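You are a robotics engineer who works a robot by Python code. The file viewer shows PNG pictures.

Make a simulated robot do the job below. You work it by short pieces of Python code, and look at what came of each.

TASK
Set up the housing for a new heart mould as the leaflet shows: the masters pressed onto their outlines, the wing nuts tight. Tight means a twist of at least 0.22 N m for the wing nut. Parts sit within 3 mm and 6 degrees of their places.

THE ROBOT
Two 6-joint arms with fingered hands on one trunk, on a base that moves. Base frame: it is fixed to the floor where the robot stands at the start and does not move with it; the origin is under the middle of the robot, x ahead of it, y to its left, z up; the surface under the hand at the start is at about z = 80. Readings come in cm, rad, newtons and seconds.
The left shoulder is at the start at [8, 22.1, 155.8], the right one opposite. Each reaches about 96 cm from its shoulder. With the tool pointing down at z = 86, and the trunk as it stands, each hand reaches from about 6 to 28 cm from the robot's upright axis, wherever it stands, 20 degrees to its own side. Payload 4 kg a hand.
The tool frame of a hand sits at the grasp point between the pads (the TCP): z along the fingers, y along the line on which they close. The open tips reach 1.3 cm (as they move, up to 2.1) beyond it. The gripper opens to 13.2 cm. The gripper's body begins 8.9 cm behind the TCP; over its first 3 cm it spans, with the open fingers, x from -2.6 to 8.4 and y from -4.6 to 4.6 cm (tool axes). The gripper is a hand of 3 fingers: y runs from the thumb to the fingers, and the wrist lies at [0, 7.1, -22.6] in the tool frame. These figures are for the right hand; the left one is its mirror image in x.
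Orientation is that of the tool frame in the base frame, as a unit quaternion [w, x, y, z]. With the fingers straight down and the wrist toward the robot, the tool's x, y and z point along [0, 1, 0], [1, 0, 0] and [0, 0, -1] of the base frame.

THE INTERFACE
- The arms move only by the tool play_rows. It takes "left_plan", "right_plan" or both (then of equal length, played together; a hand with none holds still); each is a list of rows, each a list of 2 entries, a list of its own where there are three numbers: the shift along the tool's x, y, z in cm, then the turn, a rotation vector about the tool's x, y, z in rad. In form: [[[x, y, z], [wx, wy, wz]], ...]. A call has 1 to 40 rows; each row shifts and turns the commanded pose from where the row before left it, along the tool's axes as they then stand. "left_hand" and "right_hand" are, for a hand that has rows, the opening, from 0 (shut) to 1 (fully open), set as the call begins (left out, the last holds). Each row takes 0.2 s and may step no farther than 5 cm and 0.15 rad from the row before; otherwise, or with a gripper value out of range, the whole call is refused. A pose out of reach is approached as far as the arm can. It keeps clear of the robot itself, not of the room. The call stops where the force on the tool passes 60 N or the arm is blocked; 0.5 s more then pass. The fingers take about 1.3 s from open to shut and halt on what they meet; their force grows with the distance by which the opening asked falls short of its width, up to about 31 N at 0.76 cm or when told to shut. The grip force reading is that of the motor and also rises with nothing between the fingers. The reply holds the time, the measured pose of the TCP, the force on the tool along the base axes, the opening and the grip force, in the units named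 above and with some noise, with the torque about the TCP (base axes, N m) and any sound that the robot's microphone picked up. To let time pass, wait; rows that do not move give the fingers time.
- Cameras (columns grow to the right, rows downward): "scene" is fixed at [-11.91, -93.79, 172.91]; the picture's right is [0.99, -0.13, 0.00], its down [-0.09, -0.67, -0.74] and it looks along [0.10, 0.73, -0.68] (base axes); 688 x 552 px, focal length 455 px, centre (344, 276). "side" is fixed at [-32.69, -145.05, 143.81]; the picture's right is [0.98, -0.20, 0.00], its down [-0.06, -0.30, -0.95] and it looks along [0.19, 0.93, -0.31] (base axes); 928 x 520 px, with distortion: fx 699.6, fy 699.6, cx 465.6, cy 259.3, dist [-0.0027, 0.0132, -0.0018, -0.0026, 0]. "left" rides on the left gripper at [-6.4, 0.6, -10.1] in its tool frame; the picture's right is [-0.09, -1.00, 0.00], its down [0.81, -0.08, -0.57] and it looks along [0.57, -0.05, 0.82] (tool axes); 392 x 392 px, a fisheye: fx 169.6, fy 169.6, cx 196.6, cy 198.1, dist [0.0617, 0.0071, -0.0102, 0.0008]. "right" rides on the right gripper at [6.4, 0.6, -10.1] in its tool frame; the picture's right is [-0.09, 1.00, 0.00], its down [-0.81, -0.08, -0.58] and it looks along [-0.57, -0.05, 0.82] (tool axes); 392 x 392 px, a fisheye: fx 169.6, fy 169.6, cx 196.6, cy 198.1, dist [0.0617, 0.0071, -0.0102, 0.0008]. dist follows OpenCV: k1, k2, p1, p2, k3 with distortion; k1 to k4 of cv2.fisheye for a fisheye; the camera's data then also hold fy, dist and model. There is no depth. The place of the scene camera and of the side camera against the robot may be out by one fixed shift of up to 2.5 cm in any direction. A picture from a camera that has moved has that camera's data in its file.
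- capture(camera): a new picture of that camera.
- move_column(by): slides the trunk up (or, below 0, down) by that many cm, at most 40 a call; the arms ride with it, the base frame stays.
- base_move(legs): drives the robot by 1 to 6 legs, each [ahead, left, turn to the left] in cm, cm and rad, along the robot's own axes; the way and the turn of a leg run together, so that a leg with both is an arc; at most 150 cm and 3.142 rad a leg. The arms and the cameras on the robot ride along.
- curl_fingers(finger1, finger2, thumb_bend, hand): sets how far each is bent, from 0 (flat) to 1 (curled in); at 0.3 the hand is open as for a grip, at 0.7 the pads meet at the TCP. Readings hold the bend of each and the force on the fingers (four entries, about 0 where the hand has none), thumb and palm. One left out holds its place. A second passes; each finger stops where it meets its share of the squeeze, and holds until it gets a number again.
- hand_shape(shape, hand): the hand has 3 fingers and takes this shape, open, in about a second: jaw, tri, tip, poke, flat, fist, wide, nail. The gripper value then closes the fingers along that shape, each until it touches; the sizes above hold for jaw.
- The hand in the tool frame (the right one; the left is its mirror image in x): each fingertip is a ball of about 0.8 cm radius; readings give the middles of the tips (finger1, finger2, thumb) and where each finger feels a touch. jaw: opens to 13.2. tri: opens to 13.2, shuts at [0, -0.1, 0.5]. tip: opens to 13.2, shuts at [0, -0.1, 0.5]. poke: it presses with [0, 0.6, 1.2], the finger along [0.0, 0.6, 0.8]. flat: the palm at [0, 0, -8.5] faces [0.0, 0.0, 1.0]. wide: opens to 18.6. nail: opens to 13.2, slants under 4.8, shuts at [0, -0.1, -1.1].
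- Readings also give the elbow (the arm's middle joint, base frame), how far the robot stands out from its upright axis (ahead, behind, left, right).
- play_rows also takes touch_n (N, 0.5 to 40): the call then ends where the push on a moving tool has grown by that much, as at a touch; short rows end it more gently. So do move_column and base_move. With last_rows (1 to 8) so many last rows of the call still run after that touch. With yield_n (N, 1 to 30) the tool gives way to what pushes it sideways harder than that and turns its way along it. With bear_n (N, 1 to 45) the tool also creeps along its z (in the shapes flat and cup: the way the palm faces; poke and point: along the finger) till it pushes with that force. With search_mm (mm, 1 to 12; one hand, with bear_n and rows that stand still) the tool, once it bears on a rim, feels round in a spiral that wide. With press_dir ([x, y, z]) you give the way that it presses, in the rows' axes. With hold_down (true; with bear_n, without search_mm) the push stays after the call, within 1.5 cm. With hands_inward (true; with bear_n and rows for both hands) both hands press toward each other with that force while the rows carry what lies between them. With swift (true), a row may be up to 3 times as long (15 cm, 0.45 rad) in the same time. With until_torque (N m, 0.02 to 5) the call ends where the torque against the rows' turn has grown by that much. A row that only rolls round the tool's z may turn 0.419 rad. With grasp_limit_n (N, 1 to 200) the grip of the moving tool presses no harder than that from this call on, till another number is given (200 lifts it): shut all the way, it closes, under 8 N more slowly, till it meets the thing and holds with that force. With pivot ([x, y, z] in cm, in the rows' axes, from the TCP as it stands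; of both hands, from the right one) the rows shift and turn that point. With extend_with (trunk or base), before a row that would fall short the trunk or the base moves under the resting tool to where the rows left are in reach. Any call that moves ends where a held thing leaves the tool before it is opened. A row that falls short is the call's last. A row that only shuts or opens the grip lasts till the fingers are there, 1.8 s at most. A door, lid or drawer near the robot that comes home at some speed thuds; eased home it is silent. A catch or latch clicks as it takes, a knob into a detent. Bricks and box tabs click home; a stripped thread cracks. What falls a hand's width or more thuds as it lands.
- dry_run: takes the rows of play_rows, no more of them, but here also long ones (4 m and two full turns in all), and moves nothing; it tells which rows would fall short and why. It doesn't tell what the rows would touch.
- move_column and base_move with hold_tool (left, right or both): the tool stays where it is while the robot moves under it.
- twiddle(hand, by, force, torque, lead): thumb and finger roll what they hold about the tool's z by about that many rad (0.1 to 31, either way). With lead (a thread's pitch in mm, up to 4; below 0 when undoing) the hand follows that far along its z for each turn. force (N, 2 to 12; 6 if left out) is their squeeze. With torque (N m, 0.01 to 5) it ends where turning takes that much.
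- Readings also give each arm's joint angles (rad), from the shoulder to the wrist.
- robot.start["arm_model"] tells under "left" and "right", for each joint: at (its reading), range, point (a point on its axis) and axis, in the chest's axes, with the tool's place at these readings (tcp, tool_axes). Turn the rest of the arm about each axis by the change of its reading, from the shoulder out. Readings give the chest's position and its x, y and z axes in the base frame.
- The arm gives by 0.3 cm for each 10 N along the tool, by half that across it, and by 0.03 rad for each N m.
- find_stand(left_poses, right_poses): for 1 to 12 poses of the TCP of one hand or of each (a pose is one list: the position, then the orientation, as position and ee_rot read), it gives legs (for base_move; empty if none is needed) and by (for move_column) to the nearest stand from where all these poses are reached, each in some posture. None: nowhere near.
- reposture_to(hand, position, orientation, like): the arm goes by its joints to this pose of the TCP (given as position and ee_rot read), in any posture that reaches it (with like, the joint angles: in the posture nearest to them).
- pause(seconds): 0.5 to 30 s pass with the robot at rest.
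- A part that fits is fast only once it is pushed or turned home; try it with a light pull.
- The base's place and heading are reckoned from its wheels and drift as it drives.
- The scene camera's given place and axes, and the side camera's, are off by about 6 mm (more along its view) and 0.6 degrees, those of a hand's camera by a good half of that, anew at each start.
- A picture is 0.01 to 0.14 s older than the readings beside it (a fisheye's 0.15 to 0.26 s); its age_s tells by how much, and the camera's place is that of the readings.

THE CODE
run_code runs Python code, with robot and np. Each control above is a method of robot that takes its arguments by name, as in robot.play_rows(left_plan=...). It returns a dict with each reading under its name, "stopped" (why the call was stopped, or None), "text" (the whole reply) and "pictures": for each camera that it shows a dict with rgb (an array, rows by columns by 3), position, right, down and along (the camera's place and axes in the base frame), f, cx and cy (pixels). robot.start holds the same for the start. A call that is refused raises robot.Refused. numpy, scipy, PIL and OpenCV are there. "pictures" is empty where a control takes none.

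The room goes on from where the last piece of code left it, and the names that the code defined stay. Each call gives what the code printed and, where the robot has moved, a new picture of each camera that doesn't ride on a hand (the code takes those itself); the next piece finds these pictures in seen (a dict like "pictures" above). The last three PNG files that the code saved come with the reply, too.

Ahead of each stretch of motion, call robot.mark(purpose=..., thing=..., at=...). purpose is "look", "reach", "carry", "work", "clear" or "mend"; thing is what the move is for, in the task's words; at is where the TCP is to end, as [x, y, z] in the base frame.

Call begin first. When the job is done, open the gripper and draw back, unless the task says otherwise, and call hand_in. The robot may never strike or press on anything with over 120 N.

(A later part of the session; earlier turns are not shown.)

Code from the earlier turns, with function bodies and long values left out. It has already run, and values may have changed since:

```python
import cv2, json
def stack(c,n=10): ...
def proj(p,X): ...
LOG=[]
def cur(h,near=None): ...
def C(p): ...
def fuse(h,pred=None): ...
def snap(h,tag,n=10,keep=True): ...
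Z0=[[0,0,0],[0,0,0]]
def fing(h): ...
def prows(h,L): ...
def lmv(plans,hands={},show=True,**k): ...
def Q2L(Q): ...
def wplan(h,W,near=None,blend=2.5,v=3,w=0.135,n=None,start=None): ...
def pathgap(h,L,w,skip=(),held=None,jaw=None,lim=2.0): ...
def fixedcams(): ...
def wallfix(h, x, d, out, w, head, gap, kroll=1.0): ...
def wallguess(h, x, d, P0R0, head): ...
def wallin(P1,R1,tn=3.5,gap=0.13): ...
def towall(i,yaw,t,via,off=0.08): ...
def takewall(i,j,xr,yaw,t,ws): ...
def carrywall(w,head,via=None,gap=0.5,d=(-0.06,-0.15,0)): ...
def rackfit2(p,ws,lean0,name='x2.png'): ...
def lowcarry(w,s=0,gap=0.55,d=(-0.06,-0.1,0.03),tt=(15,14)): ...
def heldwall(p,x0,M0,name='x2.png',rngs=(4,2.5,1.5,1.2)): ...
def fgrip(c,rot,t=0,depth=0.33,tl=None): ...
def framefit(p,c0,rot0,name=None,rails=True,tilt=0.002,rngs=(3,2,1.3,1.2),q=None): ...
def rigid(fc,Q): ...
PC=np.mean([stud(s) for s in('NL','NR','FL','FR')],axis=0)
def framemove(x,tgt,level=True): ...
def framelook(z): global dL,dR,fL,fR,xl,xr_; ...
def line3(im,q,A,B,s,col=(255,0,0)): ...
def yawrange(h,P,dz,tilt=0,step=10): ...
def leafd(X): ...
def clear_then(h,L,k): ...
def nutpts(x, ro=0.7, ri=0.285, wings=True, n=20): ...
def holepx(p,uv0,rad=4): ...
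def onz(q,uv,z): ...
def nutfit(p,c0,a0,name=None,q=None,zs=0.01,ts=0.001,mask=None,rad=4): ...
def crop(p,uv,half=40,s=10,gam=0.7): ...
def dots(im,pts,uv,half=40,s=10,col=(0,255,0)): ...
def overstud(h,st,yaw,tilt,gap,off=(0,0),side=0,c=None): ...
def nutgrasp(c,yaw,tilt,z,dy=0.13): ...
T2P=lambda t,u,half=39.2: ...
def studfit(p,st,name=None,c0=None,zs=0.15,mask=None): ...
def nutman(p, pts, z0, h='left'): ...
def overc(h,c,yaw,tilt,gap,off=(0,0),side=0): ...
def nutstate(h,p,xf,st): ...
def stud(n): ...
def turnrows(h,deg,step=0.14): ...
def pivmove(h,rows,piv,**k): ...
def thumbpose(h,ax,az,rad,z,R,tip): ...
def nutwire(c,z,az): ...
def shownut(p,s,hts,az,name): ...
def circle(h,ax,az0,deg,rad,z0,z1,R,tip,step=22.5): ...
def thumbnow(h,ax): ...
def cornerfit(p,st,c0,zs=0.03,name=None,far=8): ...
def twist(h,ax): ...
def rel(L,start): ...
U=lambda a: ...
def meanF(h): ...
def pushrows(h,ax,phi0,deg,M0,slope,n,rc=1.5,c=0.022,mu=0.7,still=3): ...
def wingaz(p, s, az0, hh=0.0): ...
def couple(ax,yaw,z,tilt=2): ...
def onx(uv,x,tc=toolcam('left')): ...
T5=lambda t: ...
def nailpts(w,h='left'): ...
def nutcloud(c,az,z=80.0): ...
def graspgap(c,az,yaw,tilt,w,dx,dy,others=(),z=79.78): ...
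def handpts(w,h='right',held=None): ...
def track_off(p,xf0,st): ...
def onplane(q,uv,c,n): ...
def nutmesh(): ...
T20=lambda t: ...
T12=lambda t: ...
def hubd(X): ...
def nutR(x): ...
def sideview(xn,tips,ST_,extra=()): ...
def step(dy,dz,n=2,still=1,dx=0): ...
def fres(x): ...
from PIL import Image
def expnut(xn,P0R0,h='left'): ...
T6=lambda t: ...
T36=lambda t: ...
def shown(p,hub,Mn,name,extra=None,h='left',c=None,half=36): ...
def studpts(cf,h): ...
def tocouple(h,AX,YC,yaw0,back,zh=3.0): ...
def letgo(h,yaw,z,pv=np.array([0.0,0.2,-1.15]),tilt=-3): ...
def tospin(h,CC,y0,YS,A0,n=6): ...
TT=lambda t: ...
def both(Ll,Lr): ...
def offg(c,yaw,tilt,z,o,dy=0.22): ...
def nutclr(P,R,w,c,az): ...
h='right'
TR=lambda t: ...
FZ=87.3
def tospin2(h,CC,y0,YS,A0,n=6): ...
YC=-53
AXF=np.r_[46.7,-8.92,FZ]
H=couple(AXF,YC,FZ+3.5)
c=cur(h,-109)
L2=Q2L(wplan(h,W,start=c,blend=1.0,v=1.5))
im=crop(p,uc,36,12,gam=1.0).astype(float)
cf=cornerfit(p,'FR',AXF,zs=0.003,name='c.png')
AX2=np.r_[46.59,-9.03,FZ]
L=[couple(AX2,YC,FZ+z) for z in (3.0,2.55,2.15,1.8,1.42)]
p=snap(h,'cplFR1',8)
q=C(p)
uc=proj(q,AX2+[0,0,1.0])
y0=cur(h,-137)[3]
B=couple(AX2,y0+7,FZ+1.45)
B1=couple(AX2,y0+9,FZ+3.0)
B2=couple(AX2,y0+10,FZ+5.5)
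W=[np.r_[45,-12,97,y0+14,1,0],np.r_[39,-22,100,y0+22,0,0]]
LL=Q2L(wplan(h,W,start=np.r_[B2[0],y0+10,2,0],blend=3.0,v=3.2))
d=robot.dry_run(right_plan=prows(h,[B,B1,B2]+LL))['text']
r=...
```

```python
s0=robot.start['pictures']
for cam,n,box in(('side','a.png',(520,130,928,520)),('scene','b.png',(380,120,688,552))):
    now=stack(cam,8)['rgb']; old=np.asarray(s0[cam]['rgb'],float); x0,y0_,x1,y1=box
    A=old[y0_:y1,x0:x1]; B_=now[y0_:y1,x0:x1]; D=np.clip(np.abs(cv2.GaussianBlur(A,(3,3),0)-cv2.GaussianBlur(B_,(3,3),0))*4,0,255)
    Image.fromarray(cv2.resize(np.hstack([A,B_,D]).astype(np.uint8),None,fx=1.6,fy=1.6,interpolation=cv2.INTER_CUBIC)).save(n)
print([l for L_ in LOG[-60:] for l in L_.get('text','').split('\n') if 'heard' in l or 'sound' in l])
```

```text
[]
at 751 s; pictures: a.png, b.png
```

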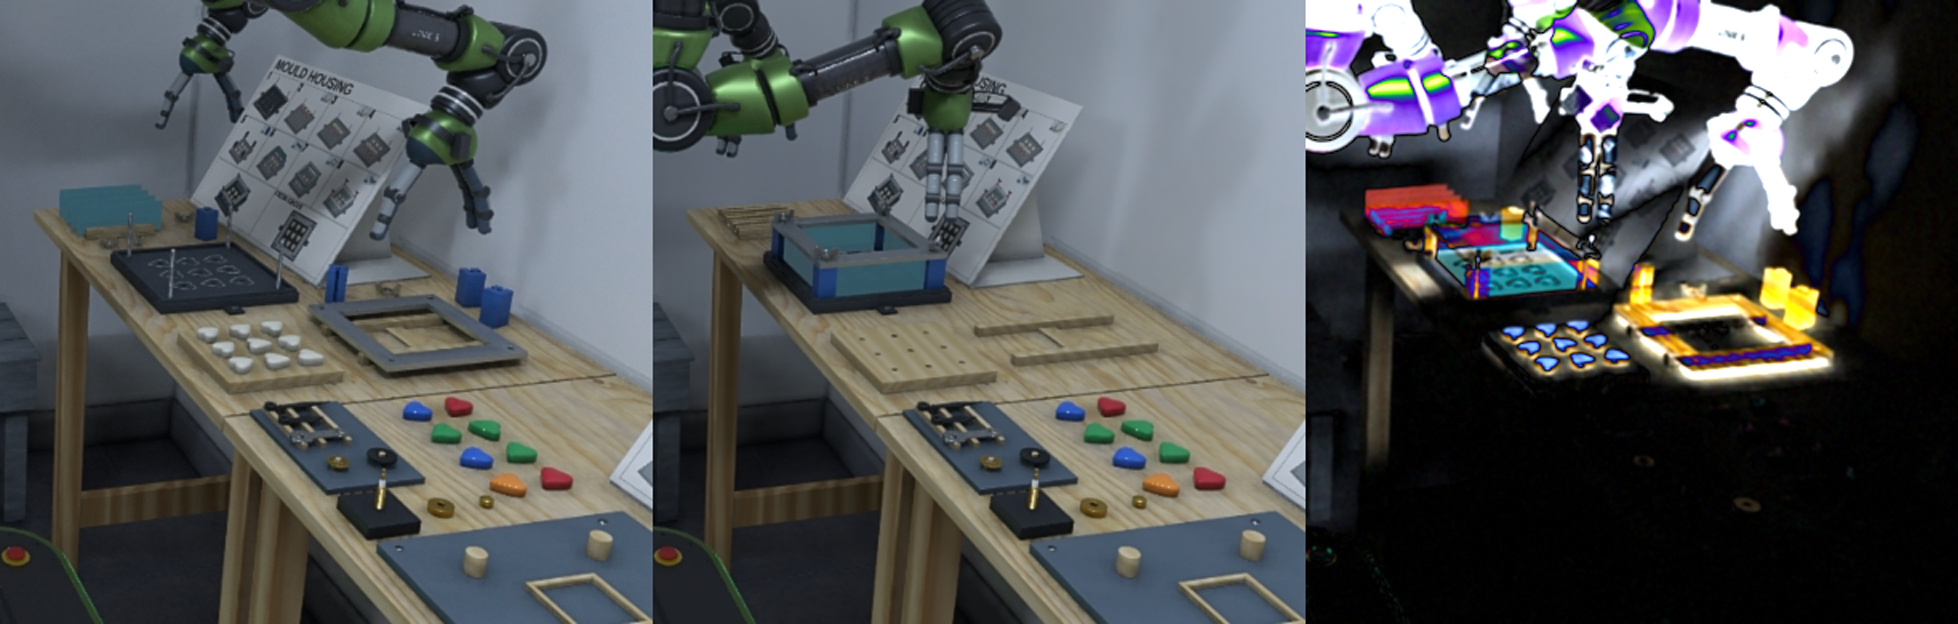

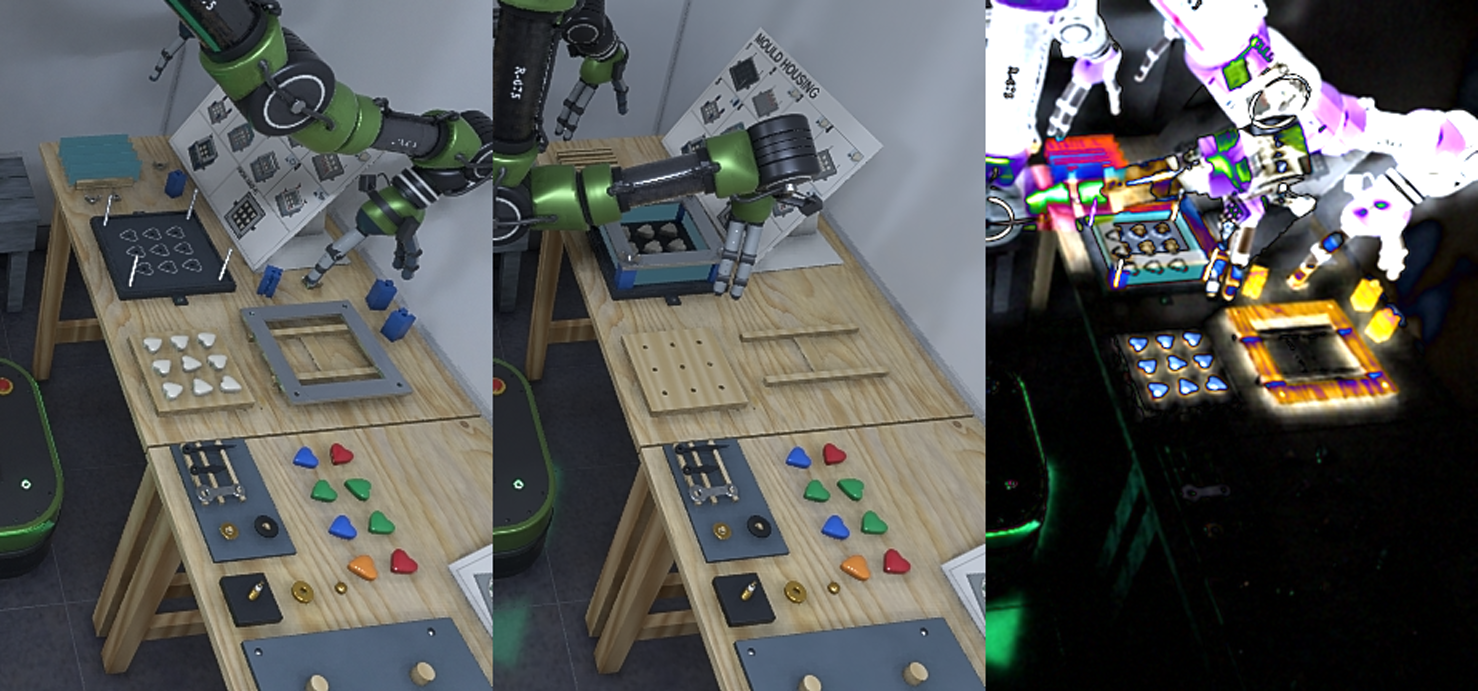

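Request:
hand_in()

```text
Handed in.
```

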